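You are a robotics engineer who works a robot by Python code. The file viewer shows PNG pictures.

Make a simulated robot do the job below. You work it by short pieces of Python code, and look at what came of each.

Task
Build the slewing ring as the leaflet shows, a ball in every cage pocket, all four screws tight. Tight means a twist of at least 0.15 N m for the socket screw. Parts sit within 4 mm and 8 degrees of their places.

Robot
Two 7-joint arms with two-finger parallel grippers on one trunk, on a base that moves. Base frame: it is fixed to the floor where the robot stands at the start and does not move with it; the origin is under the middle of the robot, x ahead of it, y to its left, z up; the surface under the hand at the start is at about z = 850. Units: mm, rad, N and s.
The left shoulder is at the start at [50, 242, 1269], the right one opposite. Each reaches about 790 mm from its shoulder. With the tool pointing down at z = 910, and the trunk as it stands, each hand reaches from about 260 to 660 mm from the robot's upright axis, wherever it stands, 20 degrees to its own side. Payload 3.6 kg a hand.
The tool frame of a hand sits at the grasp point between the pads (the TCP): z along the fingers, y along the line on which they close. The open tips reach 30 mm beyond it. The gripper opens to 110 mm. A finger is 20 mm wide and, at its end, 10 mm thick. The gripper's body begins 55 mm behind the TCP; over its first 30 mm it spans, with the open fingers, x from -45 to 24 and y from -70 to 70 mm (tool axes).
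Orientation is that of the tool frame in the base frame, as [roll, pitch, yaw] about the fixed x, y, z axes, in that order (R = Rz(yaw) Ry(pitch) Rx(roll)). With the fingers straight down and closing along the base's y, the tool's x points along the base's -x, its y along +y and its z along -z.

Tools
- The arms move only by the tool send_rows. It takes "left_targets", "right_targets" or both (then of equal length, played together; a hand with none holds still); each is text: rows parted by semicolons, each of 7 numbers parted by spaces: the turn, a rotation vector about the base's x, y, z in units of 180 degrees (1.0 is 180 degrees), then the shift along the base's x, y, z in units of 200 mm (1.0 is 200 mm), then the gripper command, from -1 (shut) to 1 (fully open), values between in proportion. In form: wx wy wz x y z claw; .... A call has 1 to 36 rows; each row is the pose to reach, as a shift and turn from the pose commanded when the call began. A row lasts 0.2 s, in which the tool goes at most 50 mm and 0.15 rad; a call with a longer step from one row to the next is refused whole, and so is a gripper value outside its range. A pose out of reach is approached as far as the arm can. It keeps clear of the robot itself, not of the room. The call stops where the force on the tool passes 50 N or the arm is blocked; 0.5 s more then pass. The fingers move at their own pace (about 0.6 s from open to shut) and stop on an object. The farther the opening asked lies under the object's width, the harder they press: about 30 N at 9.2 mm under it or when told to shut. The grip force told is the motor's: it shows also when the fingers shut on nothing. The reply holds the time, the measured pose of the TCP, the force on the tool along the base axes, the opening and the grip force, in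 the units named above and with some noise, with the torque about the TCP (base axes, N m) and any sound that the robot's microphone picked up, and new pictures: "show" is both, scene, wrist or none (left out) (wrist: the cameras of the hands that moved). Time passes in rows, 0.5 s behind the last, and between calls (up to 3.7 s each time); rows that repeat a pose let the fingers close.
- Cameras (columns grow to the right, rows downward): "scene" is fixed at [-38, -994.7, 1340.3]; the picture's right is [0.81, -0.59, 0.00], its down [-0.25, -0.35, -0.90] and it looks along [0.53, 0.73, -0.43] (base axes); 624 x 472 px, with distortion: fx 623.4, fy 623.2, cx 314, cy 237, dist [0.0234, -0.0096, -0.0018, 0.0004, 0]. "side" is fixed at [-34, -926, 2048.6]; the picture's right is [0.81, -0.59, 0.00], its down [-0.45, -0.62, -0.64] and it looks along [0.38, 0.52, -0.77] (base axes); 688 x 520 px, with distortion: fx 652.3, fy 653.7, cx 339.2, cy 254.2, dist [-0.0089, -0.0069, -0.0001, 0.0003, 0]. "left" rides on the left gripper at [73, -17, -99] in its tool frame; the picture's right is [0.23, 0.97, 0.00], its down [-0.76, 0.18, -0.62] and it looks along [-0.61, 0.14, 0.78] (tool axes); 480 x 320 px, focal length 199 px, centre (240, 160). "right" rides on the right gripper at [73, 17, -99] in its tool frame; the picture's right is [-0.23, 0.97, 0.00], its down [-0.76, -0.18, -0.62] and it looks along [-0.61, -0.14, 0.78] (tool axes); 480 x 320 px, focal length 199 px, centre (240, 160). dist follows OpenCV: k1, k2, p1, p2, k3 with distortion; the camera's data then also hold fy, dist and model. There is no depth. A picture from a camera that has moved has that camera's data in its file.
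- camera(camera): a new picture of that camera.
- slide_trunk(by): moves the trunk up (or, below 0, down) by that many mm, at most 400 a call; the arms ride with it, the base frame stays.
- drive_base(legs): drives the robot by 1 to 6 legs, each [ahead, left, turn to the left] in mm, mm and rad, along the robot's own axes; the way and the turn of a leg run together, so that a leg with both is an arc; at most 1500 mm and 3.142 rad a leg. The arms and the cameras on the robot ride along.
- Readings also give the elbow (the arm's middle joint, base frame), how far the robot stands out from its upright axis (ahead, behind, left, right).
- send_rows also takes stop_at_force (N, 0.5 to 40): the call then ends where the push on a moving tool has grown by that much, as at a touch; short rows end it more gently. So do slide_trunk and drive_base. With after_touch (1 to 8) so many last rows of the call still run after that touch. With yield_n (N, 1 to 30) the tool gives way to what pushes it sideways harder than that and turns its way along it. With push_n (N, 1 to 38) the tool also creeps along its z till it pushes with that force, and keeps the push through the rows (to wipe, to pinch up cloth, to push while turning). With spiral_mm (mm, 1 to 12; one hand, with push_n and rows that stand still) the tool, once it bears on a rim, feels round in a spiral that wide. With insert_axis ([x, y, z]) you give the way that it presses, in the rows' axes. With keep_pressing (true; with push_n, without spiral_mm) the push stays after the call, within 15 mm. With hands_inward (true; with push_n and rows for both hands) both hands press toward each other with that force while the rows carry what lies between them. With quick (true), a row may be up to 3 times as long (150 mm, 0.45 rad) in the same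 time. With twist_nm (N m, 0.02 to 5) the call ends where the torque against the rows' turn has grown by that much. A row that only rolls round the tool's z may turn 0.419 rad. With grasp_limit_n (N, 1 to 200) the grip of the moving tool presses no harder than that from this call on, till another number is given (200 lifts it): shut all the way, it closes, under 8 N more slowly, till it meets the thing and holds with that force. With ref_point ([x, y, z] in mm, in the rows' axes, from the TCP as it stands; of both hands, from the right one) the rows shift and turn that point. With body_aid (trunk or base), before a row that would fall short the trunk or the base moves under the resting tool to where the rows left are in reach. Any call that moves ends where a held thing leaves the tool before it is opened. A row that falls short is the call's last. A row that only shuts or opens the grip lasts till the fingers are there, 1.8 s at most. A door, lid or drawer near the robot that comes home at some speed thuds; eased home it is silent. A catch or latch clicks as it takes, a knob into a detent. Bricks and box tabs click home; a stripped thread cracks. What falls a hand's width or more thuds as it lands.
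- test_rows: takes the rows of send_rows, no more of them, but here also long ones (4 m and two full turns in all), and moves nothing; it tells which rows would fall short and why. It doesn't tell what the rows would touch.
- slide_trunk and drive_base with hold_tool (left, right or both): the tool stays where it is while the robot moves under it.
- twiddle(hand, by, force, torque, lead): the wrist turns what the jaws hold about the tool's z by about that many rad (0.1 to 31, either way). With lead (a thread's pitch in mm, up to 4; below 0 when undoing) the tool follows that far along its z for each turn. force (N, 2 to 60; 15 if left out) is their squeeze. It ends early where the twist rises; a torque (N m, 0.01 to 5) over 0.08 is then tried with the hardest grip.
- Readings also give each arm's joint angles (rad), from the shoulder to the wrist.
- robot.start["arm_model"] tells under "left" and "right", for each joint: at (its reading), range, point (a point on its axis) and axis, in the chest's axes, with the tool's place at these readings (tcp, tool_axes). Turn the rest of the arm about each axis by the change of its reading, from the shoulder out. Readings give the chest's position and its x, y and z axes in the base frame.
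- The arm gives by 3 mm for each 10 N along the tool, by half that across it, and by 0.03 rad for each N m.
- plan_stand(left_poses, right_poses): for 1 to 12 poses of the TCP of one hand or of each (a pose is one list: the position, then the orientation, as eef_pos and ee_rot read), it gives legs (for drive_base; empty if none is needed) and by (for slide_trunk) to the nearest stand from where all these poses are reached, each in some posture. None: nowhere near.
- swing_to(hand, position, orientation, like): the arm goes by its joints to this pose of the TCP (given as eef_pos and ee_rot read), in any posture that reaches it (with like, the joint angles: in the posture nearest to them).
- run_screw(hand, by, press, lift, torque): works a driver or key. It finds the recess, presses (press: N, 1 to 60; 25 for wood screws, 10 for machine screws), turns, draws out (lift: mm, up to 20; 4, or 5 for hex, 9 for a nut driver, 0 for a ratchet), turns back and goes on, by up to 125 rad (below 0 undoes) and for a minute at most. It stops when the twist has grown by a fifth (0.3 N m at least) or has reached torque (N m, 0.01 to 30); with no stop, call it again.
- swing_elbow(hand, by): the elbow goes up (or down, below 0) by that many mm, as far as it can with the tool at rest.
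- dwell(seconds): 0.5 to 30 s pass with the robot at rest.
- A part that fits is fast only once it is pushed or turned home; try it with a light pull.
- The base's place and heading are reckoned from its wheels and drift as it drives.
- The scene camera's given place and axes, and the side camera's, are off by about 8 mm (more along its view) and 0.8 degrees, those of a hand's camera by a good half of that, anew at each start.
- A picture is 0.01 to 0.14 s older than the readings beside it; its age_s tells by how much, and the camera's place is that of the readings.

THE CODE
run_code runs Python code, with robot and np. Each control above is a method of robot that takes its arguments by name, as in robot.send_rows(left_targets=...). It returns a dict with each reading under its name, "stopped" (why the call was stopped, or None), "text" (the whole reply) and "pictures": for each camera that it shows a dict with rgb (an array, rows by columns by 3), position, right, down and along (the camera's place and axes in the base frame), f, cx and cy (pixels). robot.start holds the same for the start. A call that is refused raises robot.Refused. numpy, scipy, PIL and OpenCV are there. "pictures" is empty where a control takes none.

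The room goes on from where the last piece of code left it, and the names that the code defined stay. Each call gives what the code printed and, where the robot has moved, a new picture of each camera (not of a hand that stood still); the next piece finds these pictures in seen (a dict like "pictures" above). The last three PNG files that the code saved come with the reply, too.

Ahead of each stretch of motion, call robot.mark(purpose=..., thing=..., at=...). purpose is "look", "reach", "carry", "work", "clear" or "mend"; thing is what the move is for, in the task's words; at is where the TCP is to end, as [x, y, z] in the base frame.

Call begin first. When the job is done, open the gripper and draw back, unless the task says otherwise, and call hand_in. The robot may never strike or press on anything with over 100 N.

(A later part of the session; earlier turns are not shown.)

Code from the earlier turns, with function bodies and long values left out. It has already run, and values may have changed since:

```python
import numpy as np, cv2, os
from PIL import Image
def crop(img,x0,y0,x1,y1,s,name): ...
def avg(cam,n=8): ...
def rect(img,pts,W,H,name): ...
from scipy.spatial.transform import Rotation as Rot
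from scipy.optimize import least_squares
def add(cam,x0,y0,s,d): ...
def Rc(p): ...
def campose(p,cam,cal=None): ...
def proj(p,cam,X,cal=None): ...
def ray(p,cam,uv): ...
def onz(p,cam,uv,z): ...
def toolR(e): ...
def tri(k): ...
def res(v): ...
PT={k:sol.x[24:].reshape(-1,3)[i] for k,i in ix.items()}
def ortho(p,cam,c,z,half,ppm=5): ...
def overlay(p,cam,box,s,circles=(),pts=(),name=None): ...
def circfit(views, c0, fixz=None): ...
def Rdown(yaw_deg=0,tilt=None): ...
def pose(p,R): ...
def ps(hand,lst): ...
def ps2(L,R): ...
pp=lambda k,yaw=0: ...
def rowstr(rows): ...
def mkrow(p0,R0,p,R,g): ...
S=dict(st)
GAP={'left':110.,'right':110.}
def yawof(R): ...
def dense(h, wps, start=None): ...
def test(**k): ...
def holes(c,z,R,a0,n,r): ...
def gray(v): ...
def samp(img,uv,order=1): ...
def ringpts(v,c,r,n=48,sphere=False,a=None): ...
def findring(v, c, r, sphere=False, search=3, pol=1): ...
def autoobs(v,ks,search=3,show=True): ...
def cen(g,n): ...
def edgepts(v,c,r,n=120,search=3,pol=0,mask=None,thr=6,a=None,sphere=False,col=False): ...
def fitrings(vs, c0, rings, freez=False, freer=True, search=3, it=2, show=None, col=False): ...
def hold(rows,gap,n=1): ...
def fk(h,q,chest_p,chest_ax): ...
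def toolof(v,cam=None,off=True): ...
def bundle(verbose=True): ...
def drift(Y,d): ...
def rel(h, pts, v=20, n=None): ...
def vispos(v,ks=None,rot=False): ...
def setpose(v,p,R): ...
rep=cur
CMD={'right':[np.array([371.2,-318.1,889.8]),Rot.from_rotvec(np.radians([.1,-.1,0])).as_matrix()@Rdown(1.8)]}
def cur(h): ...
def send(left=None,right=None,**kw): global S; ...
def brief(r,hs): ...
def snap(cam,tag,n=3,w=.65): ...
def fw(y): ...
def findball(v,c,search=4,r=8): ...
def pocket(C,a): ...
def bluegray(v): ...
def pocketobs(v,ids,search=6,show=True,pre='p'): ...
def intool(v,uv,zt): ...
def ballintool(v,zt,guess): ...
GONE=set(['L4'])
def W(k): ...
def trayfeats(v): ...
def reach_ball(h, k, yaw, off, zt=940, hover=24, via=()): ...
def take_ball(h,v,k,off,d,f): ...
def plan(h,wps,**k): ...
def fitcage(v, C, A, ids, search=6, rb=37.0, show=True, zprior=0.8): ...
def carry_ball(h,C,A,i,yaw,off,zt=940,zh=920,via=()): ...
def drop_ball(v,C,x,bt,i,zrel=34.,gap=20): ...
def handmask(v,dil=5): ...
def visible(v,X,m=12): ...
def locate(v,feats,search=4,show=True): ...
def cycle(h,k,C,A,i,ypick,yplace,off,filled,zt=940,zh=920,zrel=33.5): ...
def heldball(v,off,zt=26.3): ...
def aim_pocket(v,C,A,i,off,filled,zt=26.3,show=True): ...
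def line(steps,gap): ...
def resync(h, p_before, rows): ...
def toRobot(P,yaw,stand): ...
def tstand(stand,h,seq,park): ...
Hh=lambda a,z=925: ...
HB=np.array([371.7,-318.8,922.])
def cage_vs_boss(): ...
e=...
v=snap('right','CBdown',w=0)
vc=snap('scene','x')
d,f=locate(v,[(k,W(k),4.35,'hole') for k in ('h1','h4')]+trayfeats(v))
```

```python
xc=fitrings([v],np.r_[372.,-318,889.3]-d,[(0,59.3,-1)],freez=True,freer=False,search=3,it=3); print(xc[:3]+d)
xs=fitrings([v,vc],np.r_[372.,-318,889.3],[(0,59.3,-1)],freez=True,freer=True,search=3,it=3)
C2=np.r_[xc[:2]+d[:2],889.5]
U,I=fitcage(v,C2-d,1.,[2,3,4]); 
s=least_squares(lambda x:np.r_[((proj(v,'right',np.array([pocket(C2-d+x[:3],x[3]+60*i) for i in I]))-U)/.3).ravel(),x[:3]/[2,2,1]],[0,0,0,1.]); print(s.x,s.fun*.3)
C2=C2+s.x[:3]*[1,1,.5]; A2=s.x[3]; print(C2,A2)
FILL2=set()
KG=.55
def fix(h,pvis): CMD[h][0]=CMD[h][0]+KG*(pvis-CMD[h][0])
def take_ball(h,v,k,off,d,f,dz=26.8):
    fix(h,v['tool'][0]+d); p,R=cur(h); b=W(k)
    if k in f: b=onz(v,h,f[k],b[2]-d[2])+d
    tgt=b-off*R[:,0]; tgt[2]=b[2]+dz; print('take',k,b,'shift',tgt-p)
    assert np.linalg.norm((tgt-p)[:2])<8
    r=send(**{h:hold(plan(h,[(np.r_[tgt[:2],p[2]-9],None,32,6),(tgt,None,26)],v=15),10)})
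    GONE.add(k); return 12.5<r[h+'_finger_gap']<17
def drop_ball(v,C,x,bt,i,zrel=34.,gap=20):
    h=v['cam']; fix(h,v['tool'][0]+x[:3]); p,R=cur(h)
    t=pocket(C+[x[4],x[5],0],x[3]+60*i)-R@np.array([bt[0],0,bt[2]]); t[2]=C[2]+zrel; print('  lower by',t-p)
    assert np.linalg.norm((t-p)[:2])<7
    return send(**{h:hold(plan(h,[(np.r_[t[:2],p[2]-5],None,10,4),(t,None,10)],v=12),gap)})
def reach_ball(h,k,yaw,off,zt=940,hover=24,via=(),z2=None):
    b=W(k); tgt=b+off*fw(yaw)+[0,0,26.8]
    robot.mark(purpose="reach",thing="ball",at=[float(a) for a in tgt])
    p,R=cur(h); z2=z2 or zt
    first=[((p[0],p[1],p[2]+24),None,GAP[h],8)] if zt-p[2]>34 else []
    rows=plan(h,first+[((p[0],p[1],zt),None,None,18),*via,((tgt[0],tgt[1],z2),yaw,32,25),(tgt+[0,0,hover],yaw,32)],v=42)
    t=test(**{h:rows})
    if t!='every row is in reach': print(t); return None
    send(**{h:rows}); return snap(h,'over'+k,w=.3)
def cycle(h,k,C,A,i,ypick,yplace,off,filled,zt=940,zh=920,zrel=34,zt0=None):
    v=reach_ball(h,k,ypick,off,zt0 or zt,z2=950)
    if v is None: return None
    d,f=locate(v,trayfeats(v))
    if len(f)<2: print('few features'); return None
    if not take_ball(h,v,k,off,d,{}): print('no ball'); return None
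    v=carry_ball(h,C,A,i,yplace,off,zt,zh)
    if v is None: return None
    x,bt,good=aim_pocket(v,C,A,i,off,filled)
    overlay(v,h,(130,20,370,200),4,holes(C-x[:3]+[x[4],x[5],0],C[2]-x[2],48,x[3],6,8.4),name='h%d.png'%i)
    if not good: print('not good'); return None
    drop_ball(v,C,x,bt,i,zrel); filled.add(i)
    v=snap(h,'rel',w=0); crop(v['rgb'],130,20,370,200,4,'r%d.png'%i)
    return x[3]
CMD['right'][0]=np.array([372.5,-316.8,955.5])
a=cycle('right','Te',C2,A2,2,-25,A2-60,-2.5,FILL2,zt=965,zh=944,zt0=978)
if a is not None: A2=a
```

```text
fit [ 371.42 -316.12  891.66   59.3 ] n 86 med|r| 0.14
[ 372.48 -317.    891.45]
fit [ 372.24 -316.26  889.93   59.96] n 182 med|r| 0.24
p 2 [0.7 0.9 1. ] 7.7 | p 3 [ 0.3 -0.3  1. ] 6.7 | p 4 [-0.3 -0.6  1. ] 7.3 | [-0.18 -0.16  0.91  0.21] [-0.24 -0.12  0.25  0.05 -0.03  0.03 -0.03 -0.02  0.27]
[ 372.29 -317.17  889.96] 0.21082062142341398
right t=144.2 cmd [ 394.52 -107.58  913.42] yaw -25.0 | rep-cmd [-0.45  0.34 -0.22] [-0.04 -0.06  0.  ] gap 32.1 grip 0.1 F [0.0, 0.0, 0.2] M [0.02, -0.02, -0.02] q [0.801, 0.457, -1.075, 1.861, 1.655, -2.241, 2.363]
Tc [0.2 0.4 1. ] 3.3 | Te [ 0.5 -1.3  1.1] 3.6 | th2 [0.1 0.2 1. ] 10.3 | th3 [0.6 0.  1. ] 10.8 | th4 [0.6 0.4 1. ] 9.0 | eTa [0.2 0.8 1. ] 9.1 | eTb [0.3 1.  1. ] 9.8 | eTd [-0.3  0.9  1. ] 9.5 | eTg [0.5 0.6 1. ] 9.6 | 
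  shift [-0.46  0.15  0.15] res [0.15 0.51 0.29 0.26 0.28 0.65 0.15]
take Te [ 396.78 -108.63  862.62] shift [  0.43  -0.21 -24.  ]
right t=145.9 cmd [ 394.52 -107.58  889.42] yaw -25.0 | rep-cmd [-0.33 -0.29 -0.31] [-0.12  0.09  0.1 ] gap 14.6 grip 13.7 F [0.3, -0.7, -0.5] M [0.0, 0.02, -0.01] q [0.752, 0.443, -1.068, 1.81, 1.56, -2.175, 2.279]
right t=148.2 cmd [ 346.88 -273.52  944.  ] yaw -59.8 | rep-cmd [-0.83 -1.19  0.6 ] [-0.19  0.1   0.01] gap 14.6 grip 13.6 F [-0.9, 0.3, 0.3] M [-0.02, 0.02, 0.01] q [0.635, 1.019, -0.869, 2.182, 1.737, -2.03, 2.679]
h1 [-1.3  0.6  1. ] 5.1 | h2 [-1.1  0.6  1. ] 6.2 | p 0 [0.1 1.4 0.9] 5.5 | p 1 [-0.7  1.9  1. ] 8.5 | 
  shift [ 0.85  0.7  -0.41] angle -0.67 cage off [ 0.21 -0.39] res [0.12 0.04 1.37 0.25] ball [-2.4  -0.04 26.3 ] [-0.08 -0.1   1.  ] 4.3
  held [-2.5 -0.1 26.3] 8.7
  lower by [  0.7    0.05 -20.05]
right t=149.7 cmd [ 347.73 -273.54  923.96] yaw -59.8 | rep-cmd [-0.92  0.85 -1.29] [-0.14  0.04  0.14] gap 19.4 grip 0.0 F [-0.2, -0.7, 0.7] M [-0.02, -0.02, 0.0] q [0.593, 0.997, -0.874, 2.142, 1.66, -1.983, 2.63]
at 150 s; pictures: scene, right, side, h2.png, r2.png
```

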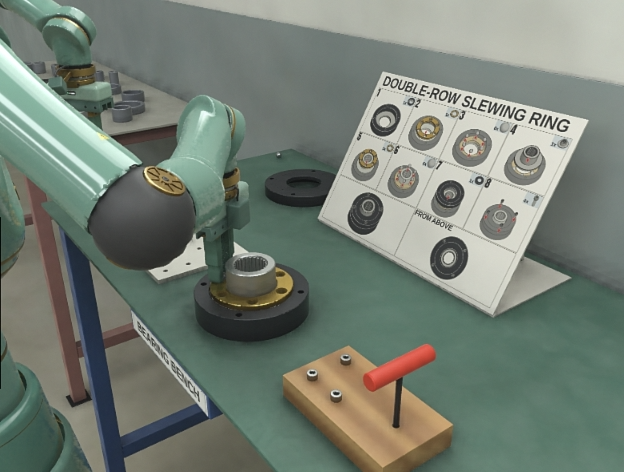

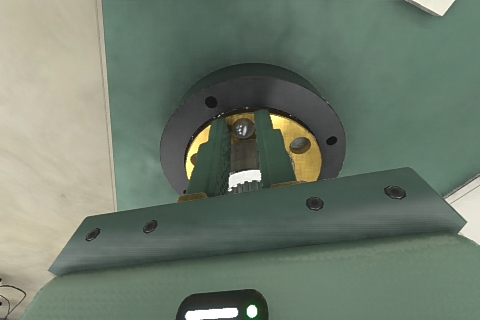

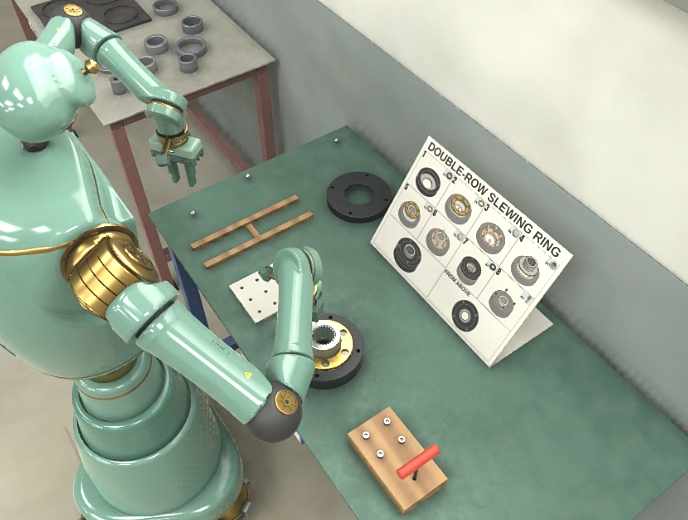

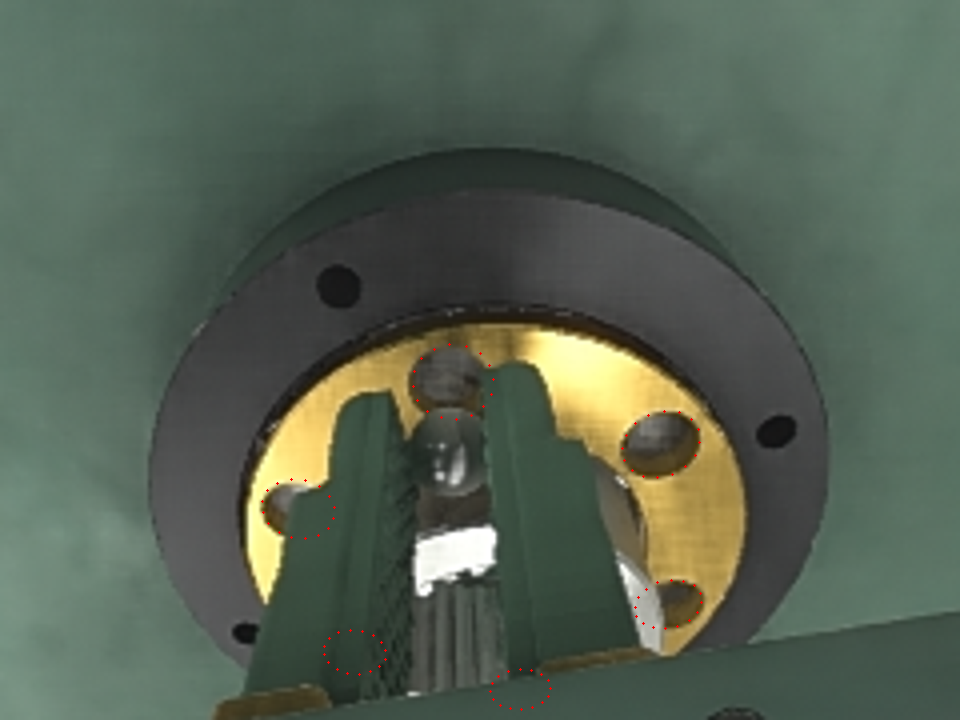

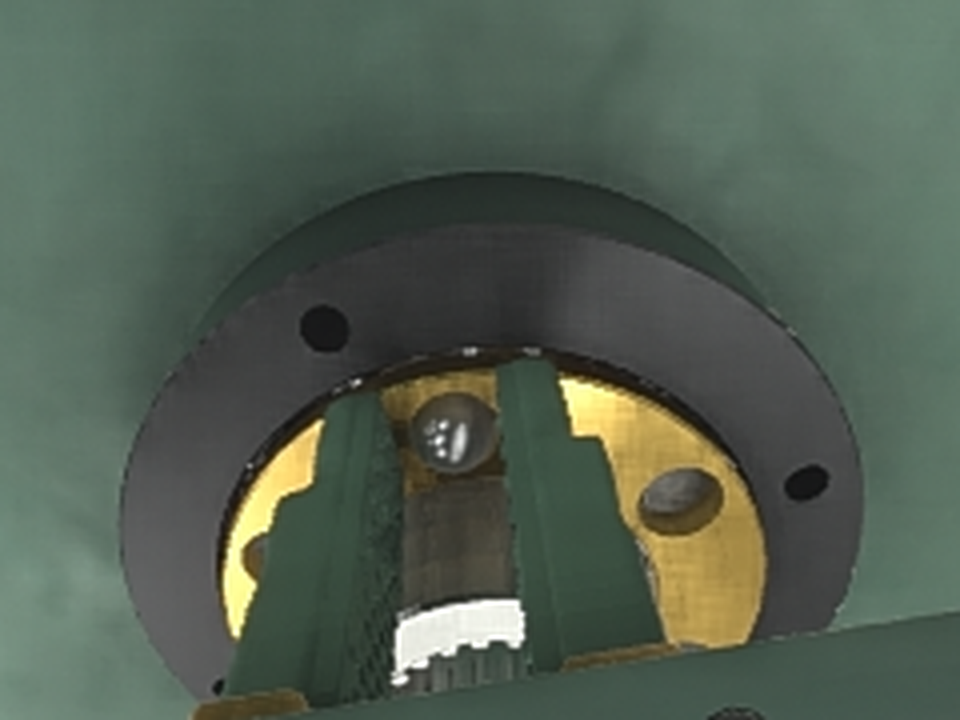

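```python
A2=-.3
a=cycle('right','Tf',C2,A2,5,-35,A2-60,2.5,FILL2,zt=974,zh=946,zt0=955)
if a is not None: A2=a
```

```text
right t=151.7 cmd [ 438.93 -111.12  913.35] yaw -35.0 | rep-cmd [1.75 0.28 0.27] [-0.06  0.05 -0.08] gap 31.9 grip 0.1 F [-0.6, 0.0, -0.5] M [0.01, -0.02, 0.0] q [0.859, 0.403, -1.035, 1.674, 1.632, -2.192, 2.382]
Tc [1.6 3.3 1. ] 1.6 | Tf [-0.1 -1.1  1.1] 2.7 | th2 [-0.5 -0.2  1. ] 9.7 | th4 [-0.9 -0.1  1. ] 9.1 | eTd [-2.   0.3  1. ] 9.6 | eTe [-1.2 -0.1  1. ] 9.5 | eTg [-1.   0.1  1.1] 9.6 | eTh [-0.7  0.   1. ] 10.4 | 
  shift [ 0.49  0.42 -0.07] res [0.38 0.2  0.98 0.28 0.15 0.06]
take Tf [ 436.89 -109.69  862.55] shift [ -0.94  -0.34 -24.07]
right t=153.4 cmd [ 438.93 -111.12  889.35] yaw -35.0 | rep-cmd [-0.13 -0.34 -0.85] [-0.1   0.12 -0.14] gap 14.3 grip 16.1 F [0.4, -0.9, 0.0] M [0.01, 0.01, -0.02] q [0.801, 0.384, -1.012, 1.635, 1.539, -2.142, 2.313]
right t=156.0 cmd [ 397.31 -361.03  946.  ] yaw -60.3 | rep-cmd [ 1.59 -0.31  0.16] [-0.47 -0.16  0.12] gap 14.3 grip 15.5 F [0.1, 0.8, 0.5] M [-0.04, 0.03, -0.05] q [0.614, 1.093, -0.721, 1.925, 1.768, -1.948, 2.318]
h4 [1.  0.4 1. ] 6.6 | p 0 [-0.4  3.7  1. ] 6.0 | p 3 [ 0.4 -0.9  1. ] 3.8 | p 4 [-1.5  0.1  1. ] 4.1 | p 5 [-1.9  1.2  1. ] 2.5 | 
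  shift [-0.81  0.06 -0.46] angle -2.12 cage off [-0.17 -0.67] res [0.2  0.12 0.48] ball [ 2.07 -0.41 26.3 ] [-0.43  0.64  0.97] 4.6
  held [ 1.9 -0.1 26.3] 9.3
  lower by [ -1.97  -0.8  -21.85]
right t=157.3 cmd [ 395.51 -361.92  923.96] yaw -60.3 | rep-cmd [-0.97 -0.67 -1.47] [-0.09  0.35  0.14] gap 19.6 grip 0.1 F [-0.2, -0.1, -0.4] M [0.0, 0.04, 0.01] q [0.55, 1.061, -0.695, 1.885, 1.705, -1.906, 2.265]
at 157 s; pictures: scene, right, side, h5.png, r5.png
```

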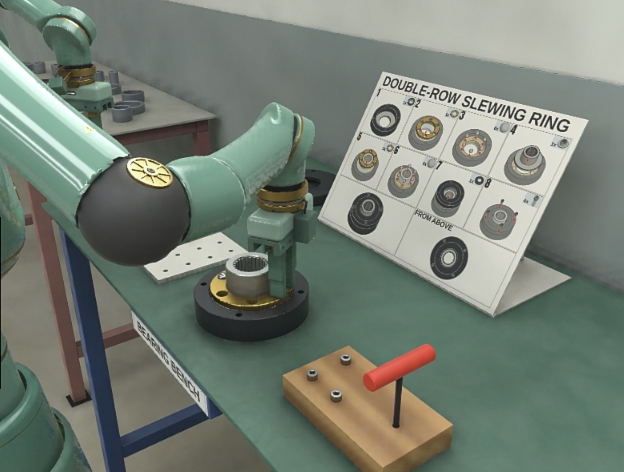

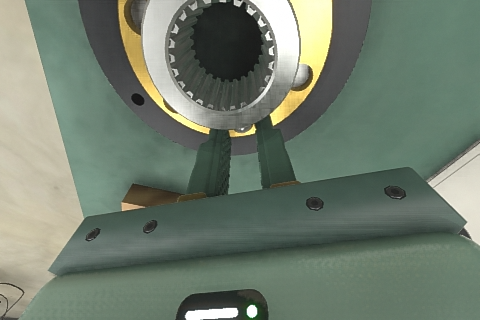

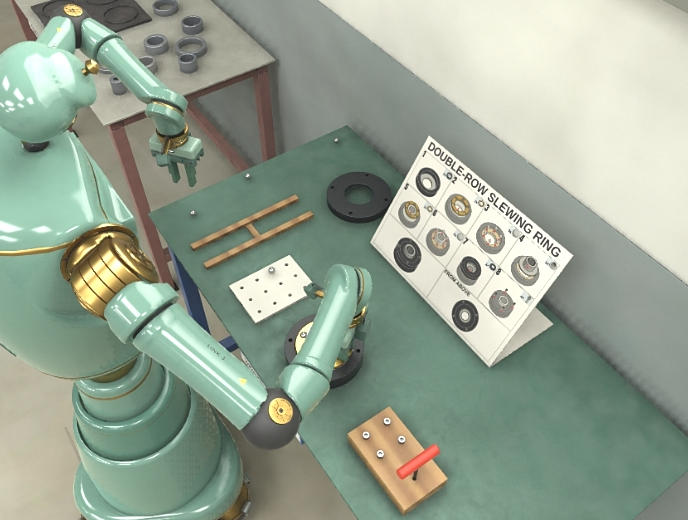

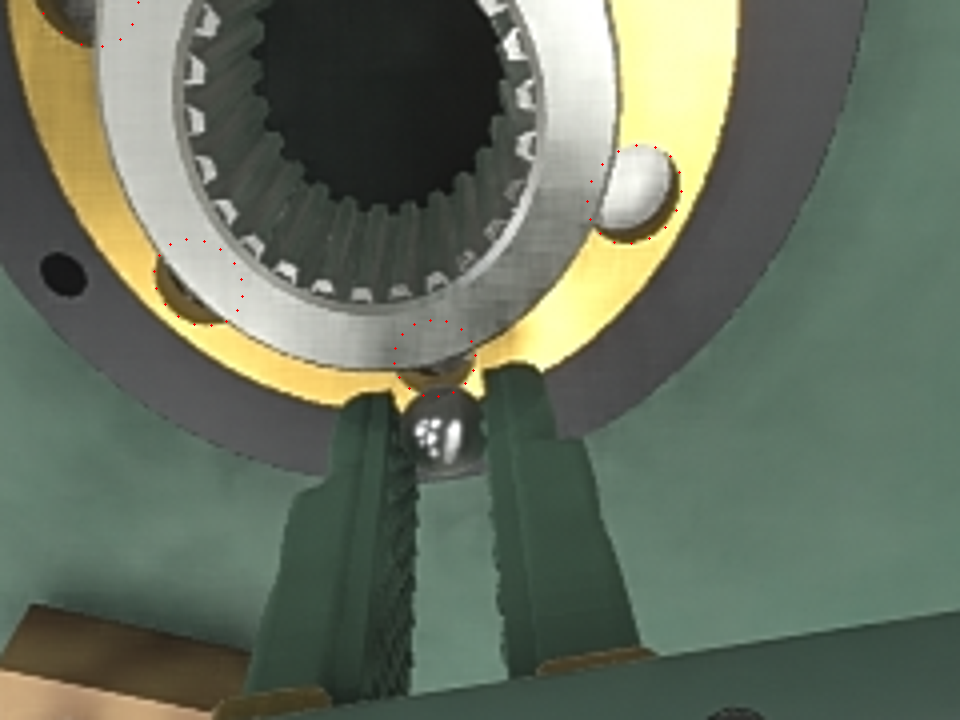

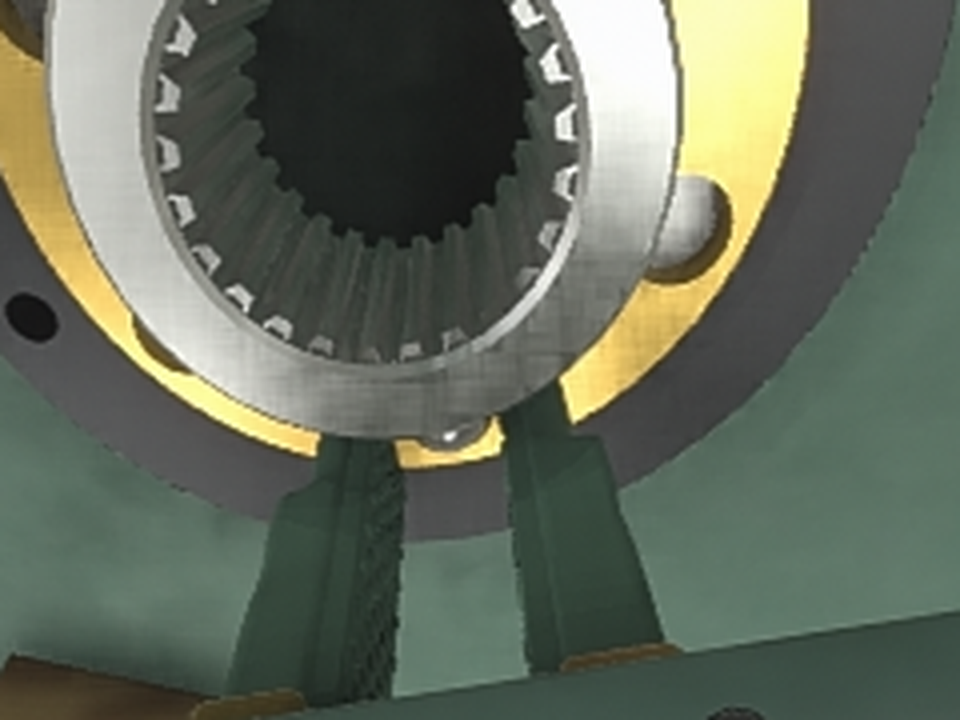

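```python
C2=C2+[-.1,-.4,0]
a=cycle('right','Tc',C2,A2,0,-15,A2,2.5,FILL2,zt=966,zh=946,zt0=976)
if a is not None: A2=a
```

```text
right t=159.9 cmd [400.17 -69.28 913.31] yaw -15.0 | rep-cmd [-0.54 -0.25 -0.62] [-0.27  0.07 -0.01] gap 31.3 grip 0.0 F [-0.2, -0.1, -0.1] M [-0.01, -0.03, 0.03] q [0.808, 0.33, -1.072, 1.773, 1.646, -2.302, 2.239]
Tc [ 0.8 -0.4  1.1] 3.7 | th4 [1.7 0.8 1. ] 9.4 | eTa [1.1 1.  1. ] 8.9 | eTb [0.7 1.2 1. ] 9.4 | eTd [0.2 1.2 1. ] 10.0 | eTg [1.2 0.7 1. ] 10.2 | eTh [0.9 0.5 1. ] 11.0 | 
  shift [-0.89 -0.08  0.27] res [0.41 0.32 0.21 0.78 0.17 0.16]
take Tc [397.75 -68.63 862.51] shift [  0.7    0.14 -23.91]
right t=161.6 cmd [400.17 -69.28 889.31] yaw -15.0 | rep-cmd [-0.89  0.1  -1.71] [-0.01 -0.08 -0.17] gap 14.6 grip 16.0 F [0.3, -1.0, 0.8] M [-0.03, 0.01, -0.01] q [0.757, 0.318, -1.063, 1.726, 1.534, -2.224, 2.145]
right t=164.3 cmd [ 422.66 -319.43  946.  ] yaw -2.1 | rep-cmd [-1.73 -0.27 -0.6 ] [-0.01 -0.39 -0.21] gap 14.6 grip 16.6 F [-0.8, 0.1, 1.2] M [-0.03, 0.0, 0.01] q [0.586, 0.853, -0.581, 1.871, 1.773, -2.22, 1.449]
h2 [-0.3 -1.2  1. ] 7.2 | h3 [-0.4 -1.   1. ] 6.4 | p 0 [ 0.5 -5.6  1. ] 3.4 | p 1 [-0.5 -2.   1. ] 5.1 | p 4 [-1.6 -1.8  1. ] 6.1 | 
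  shift [1.04 0.11 0.08] angle -1.88 cage off [-0.22 -0.22] res [0.07 0.24 0.02 0.09] ball [ 1.45 -0.8  26.3 ] [-0.78  1.5   1.01] 4.7
  held [ 1.7 -0.1 26.3] 9.3
  lower by [ -0.92   0.05 -21.86]
right t=165.5 cmd [ 421.64 -319.42  923.96] yaw -2.1 | rep-cmd [-1.34  0.63 -0.47] [-0.   -0.3  -0.13] gap 20.5 grip 0.1 F [0.1, 0.9, -0.2] M [0.0, -0.02, 0.0] q [0.539, 0.827, -0.572, 1.841, 1.688, -2.164, 1.386]
at 166 s; pictures: scene, right, side, h0.png, r0.png
```

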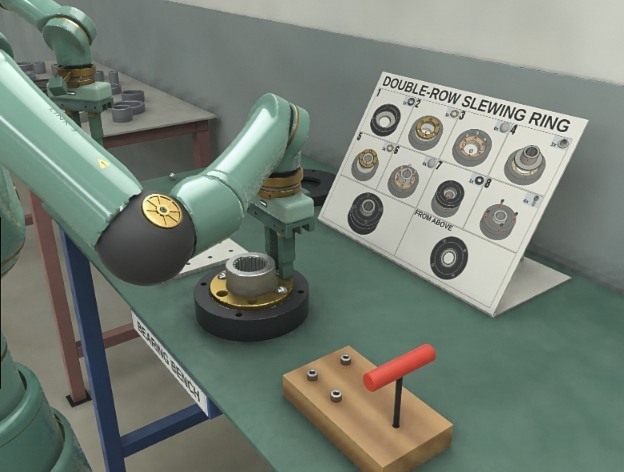

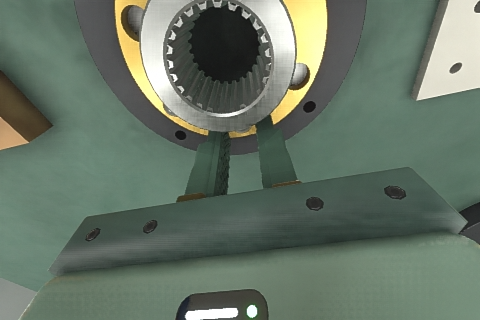

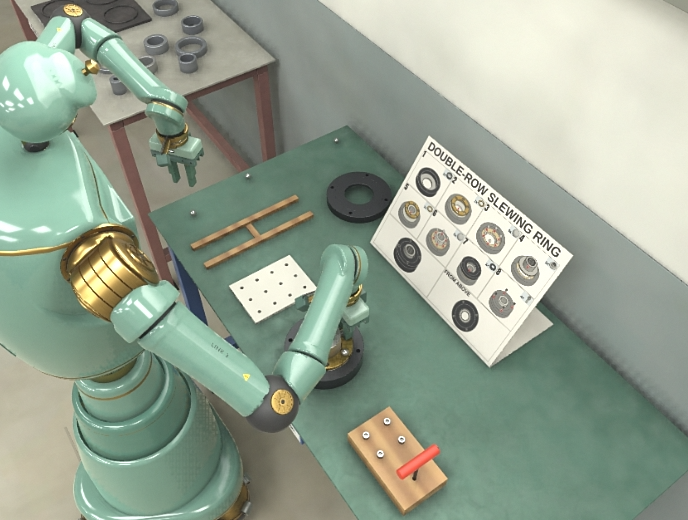

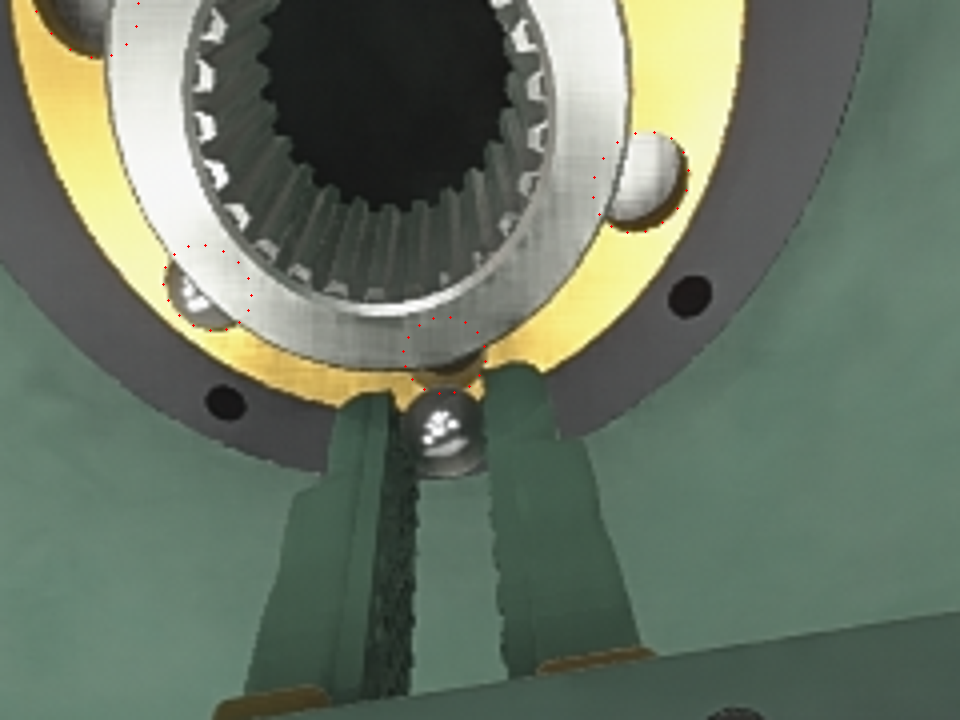

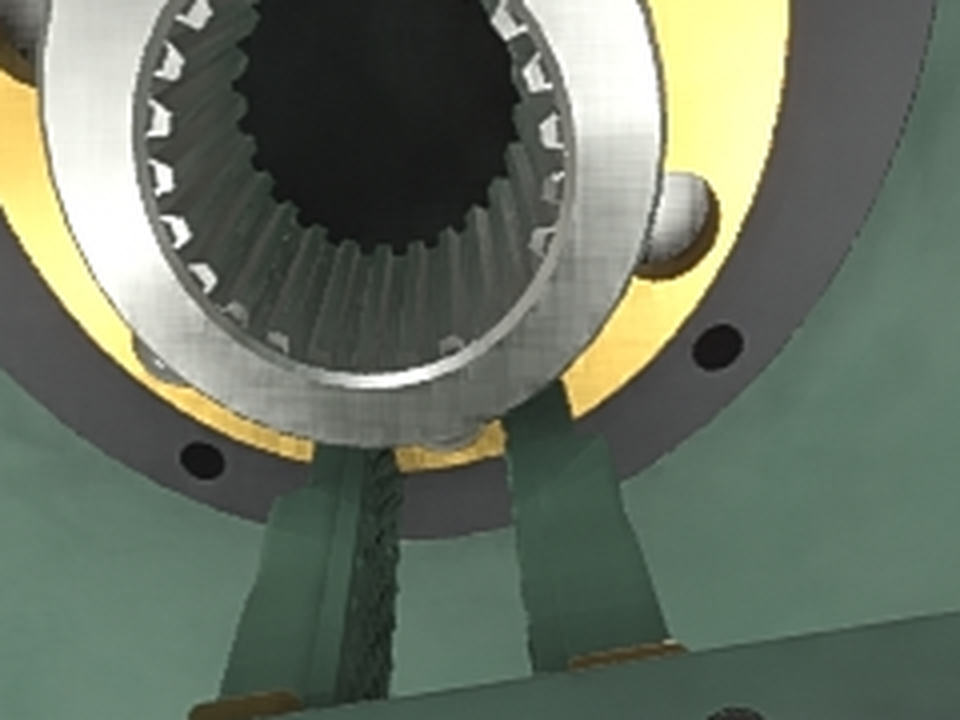

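```python
b=PT['L1']; tgt=b-2.5*fw(35)+[0,0,26.8]
robot.mark(purpose="reach",thing="ball",at=[float(a) for a in tgt])
p,R=cur('right')
Rr=plan('right',[((p[0],p[1],985),None,GAP['right'],25),((500,-390,1040),0,GAP['right'])],v=40)
L=plan('left',[(tgt+[0,0,24],35,32)],n=len(Rr))
print(test(left=L,right=Rr)); r=send(left=L,right=Rr)
v=snap('left','overL1',w=.3)
uv,xx,s=findball(v,b,5); print(xx,s,onz(v,'left',uv,b[2])-b)
im=overlay(v,'left',(170,70,310,170),7,[],[b]); p,R=v['tool']
for y in (-16,16):
    for x in (-10,10):
        u,w=proj(v,'left',p+R@np.array([x,y,30.])); cv2.circle(im,(int((u-170)*7),int((w-70)*7)),3,(255,255,0),-1)
Image.fromarray(im).save('a.png')
vr=snap('right','park'); im=overlay(vr,'right',(0,0,480,240),3,[],[PT[k] for k in PT],name='b.png')
```

```text
every row is in reach
left t=167.5 cmd [337.17 208.46 906.86] yaw 35.0 | rep-cmd [ 2.2  -1.79 -0.51] [ 0.05  0.06 -0.01] gap 32.0 grip 0.0 F [-0.3, 0.6, -0.2] M [0.0, 0.02, 0.01] q [1.527, 0.841, -2.058, 2.143, -2.368, 1.351, -1.496]
right t=167.5 cmd [ 500. -390. 1040.] yaw 0.0 | rep-cmd [-0.39 -0.14 -0.29] [ 0.11 -0.19 -0.08] gap 20.5 grip 0.0 F [0.0, -0.3, 0.1] M [-0.01, 0.01, -0.02] q [0.96, 0.846, -0.604, 1.511, 2.032, -2.457, 1.312]
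[-0.08 -1.06  1.  ] 4.243894100189209 [-0.63 -0.81  0.  ]
at 168 s; pictures: scene, right, left, side, a.png, b.png
```

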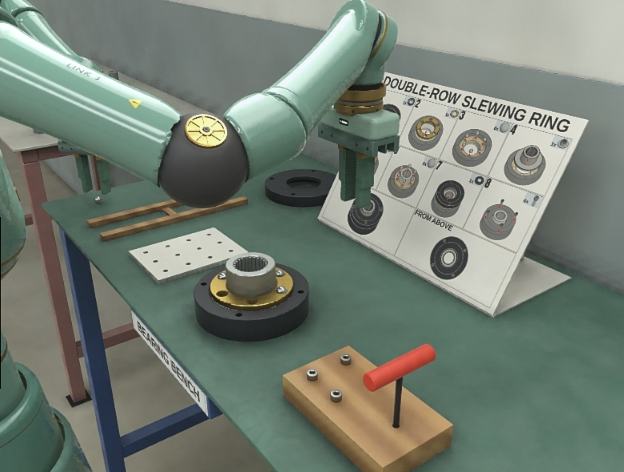

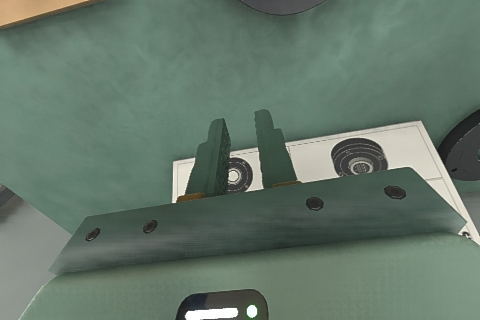

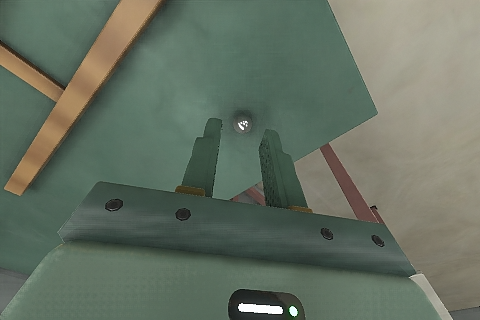

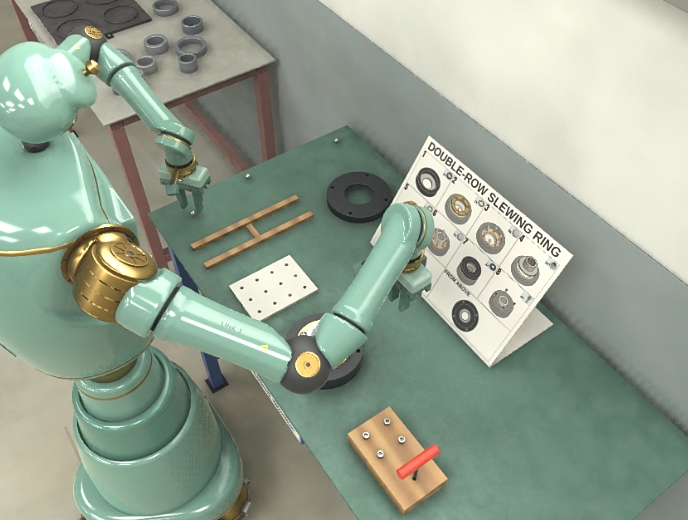

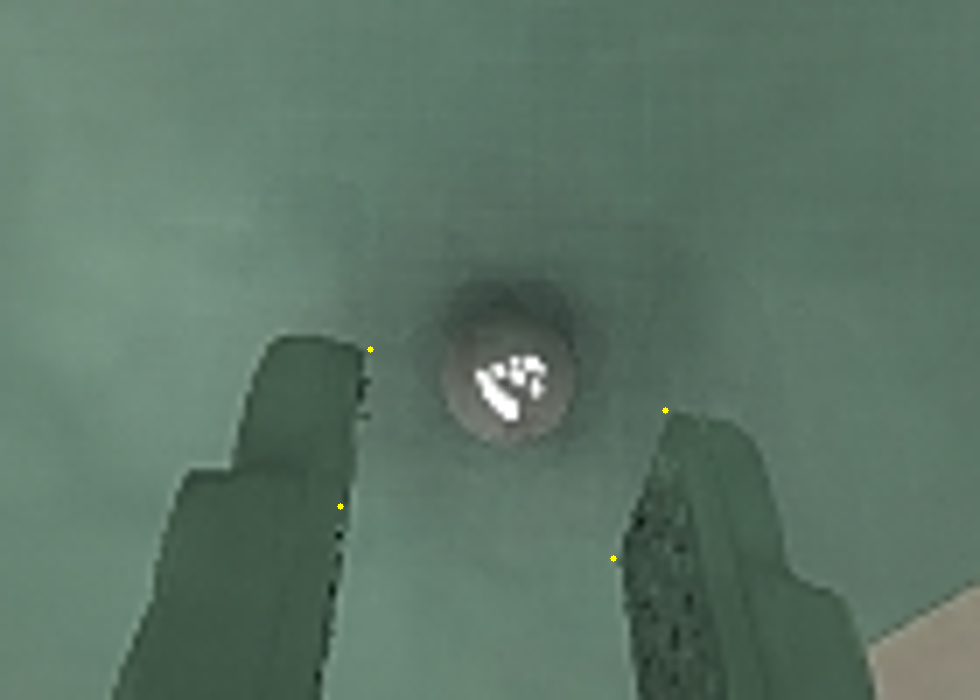

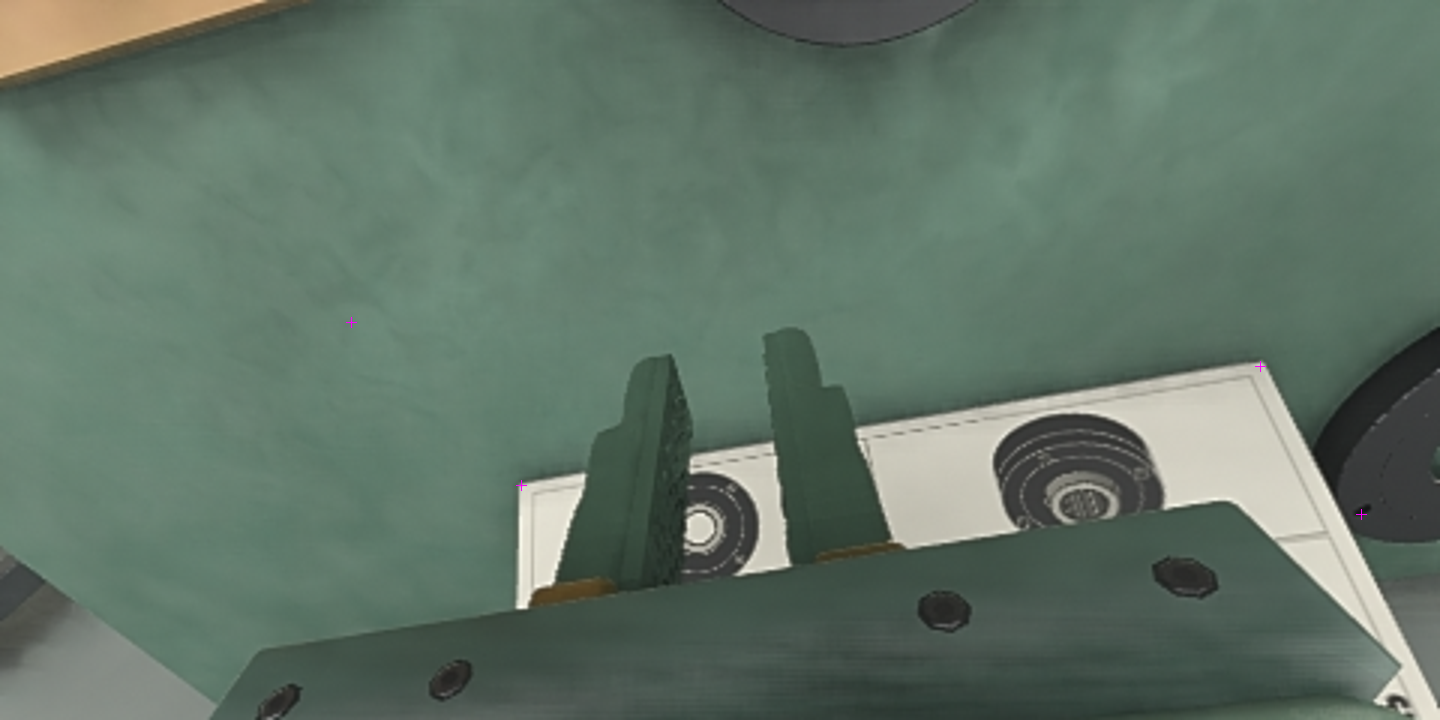

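```python
d=b-onz(v,'left',uv,b[2]); KG=.85
ok=take_ball('left',v,'L1',-2.5,d,{},dz=26.8); KG=.55
vg=snap('left','gripL1',w=0); print(heldball(vg,-2.5)); crop(vg['rgb'],180,80,310,170,7,'a.png')
if ok:
    robot.mark(purpose="carry",thing="ball",at=[322.,-316.,924.])
    p,R=cur('left')
    rows=plan('left',[((p[0],p[1],935),None,10,25),((365,170,985),35,10)],v=36)
    print(test(left=rows)); send(left=rows)
vs=snap('side','predrive')
print(onz(vs,'side',(216,388),0),onz(vs,'side',(206,384),0),onz(vs,'side',(226,385),0))
overlay(vs,'side',(40,300,320,520),4.5,[(0,0,100,270),(0,0,20,270),(70,-20,100,270)],name='b.png')
```

```text
take L1 [339.21 209.89 856.06] shift [ -1.84   0.38 -23.7 ]
left t=169.1 cmd [337.17 208.46 882.86] yaw 35.0 | rep-cmd [-0.09 -0.69  0.75] [ 0.12  0.07 -0.03] gap 14.8 grip 13.2 F [-0.3, 0.1, 0.1] M [0.01, -0.02, 0.0] q [1.471, 0.82, -2.068, 2.1, -2.403, 1.312, -1.478]
(array([-1.9, -0.1, 26.3]), np.float32(8.7299185))
every row is in reach
left t=170.8 cmd [365. 170. 985.] yaw 35.0 | rep-cmd [ 0.21 -0.81  1.98] [ 0.06  0.15 -0.01] gap 14.8 grip 13.0 F [-0.1, 0.7, 0.4] M [0.02, -0.02, -0.01] q [1.691, 0.754, -1.943, 2.154, -2.182, 1.51, -1.55]
[272.34 228.03   0.  ] [251.6  262.54   0.  ] [306.51 217.64   0.  ]
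at 171 s; pictures: scene, left, side, a.png, b.png
```

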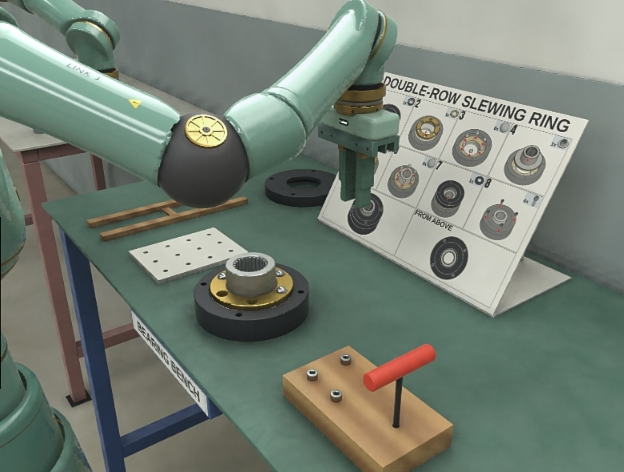

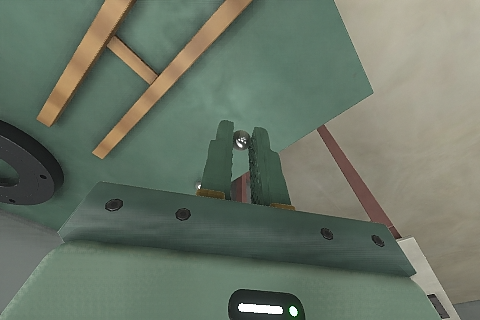

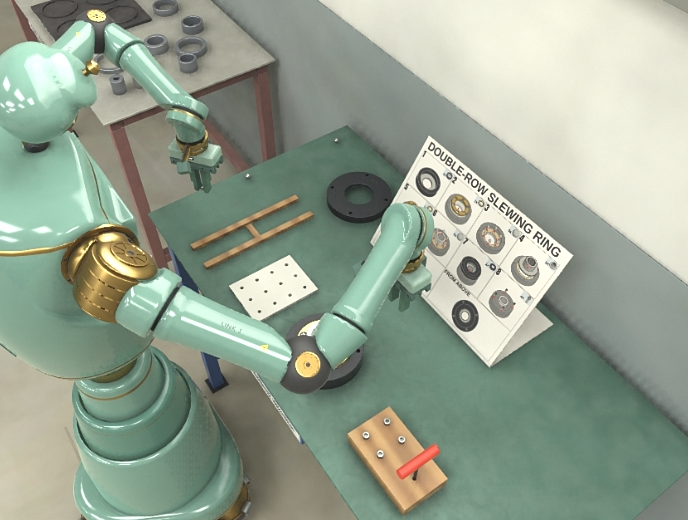

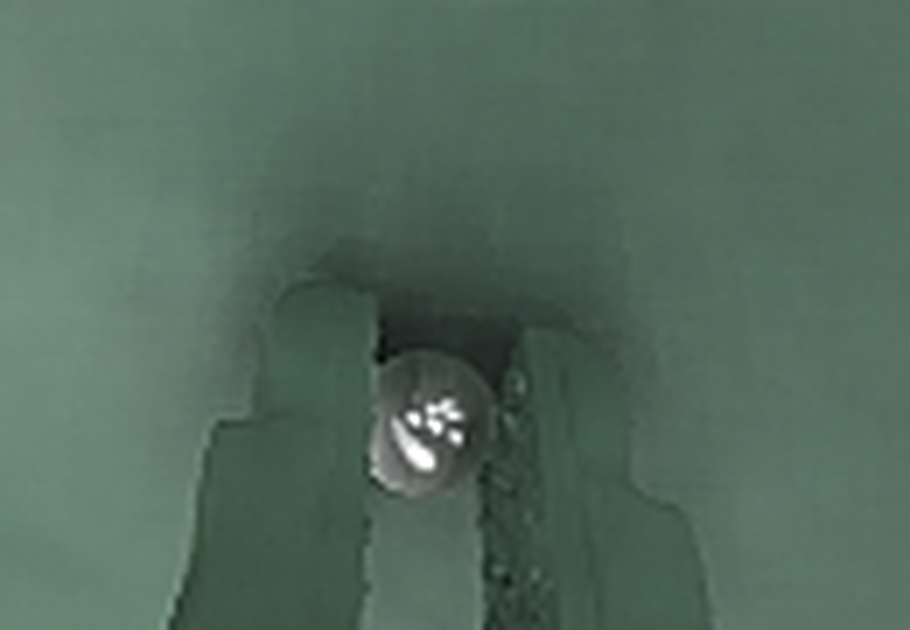

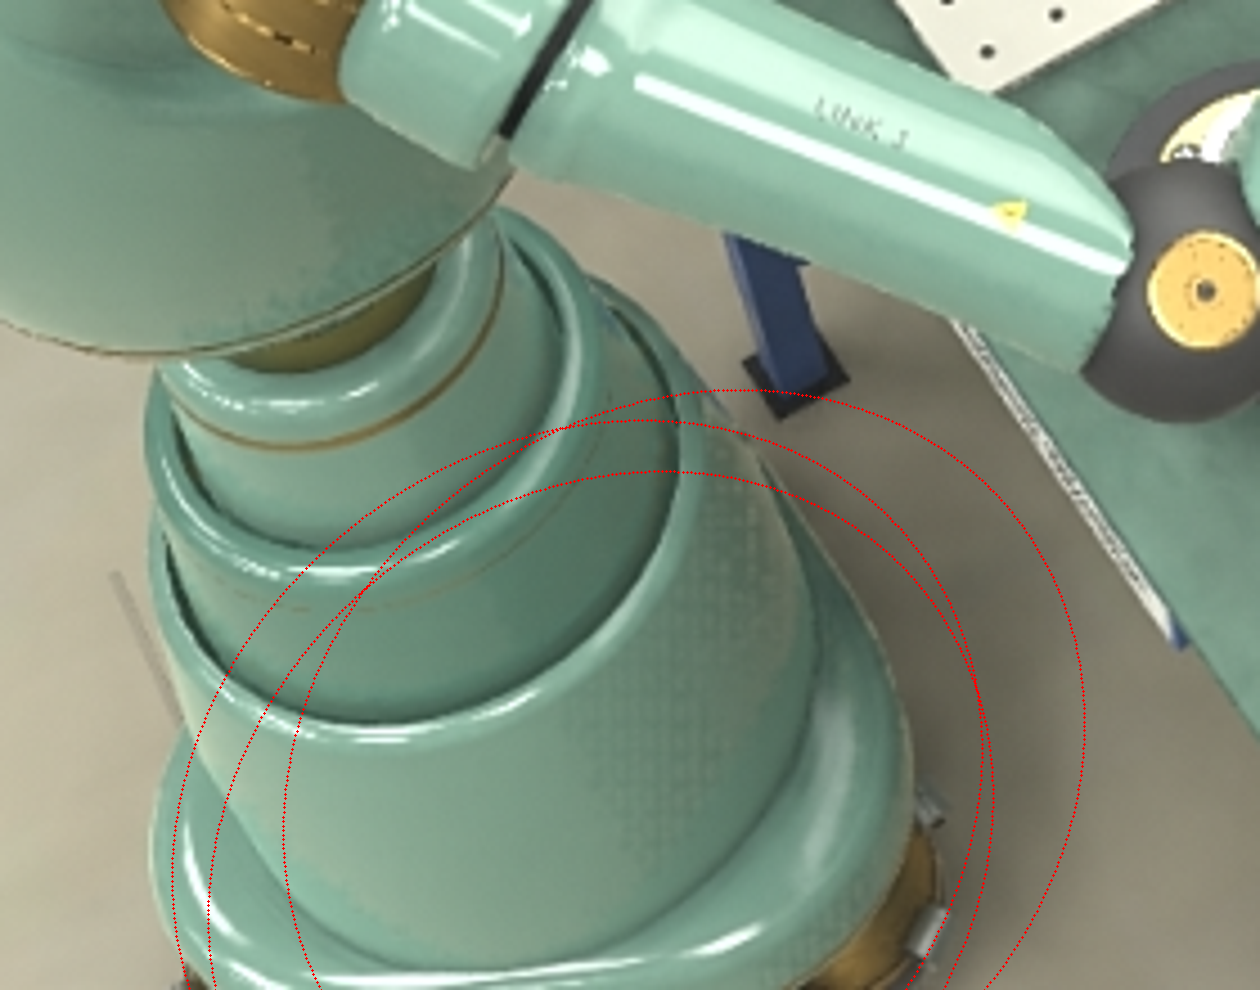

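```python
robot.mark(purpose="carry",thing="ball",at=[465.,-98.,985.])
pre={h:(cur(h),rep(h)) for h in ('left','right')}; od0=np.array(S['robot x, y, heading'])
r=robot.drive_base(legs=[[75.,-10.,-.6]]); S=r; print(r['text'])
od1=np.array(r['robot x, y, heading'])
Rz=Rot.from_euler('z',od1[2]-od0[2]).as_matrix()
for h in ('left','right'):
    (c,Rc_),(p,R)=pre[h]
    CMD[h]=[Rz@(c-[od0[0],od0[1],0])+[od1[0],od1[1],0],Rz@Rc_]
    p,R=rep(h); print(h,CMD[h][0],p,yawof(CMD[h][1]),yawof(R))
STAND=1
v=snap('left','afterdrive',w=.3); vr=snap('right','afterdrive',w=.3)
overlay(v,'left',(0,0,480,240),3,[],[PT[k] for k in PT],name='a.png'); overlay(vr,'right',(0,0,480,240),3,[],[PT[k] for k in PT],name='b.png')
```

```text
clock: 172.8
left_eef_pos: [463.1, -98.5, 986.8]
left_ee_rot: [-3.141, 0.0, -3.138]
left_wrist_force: [0.0, 0.0, 0.0]
left_moment: [-0.05, 0.02, 0.0]
left_finger_gap: 14.8
left_grasp_force: 14.0
left_joint angles: [1.691, 0.754, -1.943, 2.154, -2.182, 1.51, -1.55]
left_elbow: [559.4, 158.9, 1268.7]
right_eef_pos: [256.5, -636.9, 1040.1]
right_ee_rot: [-3.14, 0.004, 2.533]
right_wrist_force: [-0.1, 0.6, 0.3]
right_moment: [0.01, 0.0, 0.02]
right_finger_gap: 20.5
right_grasp_force: 0.0
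right_joint angles: [0.956, 0.848, -0.602, 1.517, 2.03, -2.456, 1.312]
right_elbow: [-3.7, -542.2, 1146.9]
trunk travel left (down, up): [-384.0, 379.0]
robot x, y, heading: [70.0, -31.4, -0.603]
stands out: [553.0, 318.0, 507.0, 540.0]
chest position: [92.7, -46.7, 1271.8]
chest axes: [[0.8191, -0.5677, -0.0829], [0.5696, 0.8219, -0.0005], [0.0685, -0.0468, 0.9966]]
left [ 466.7  -101.58  985.  ] [463.11 -99.37 987.86] 0.1641660560459467 0.2502880621939343
right [ 257.62 -638.34 1040.  ] [ 254.81 -635.65 1043.1 ] -34.83583394395404 -34.95098665545113
at 173 s; pictures: scene, right, left, side, a.png, b.png
```

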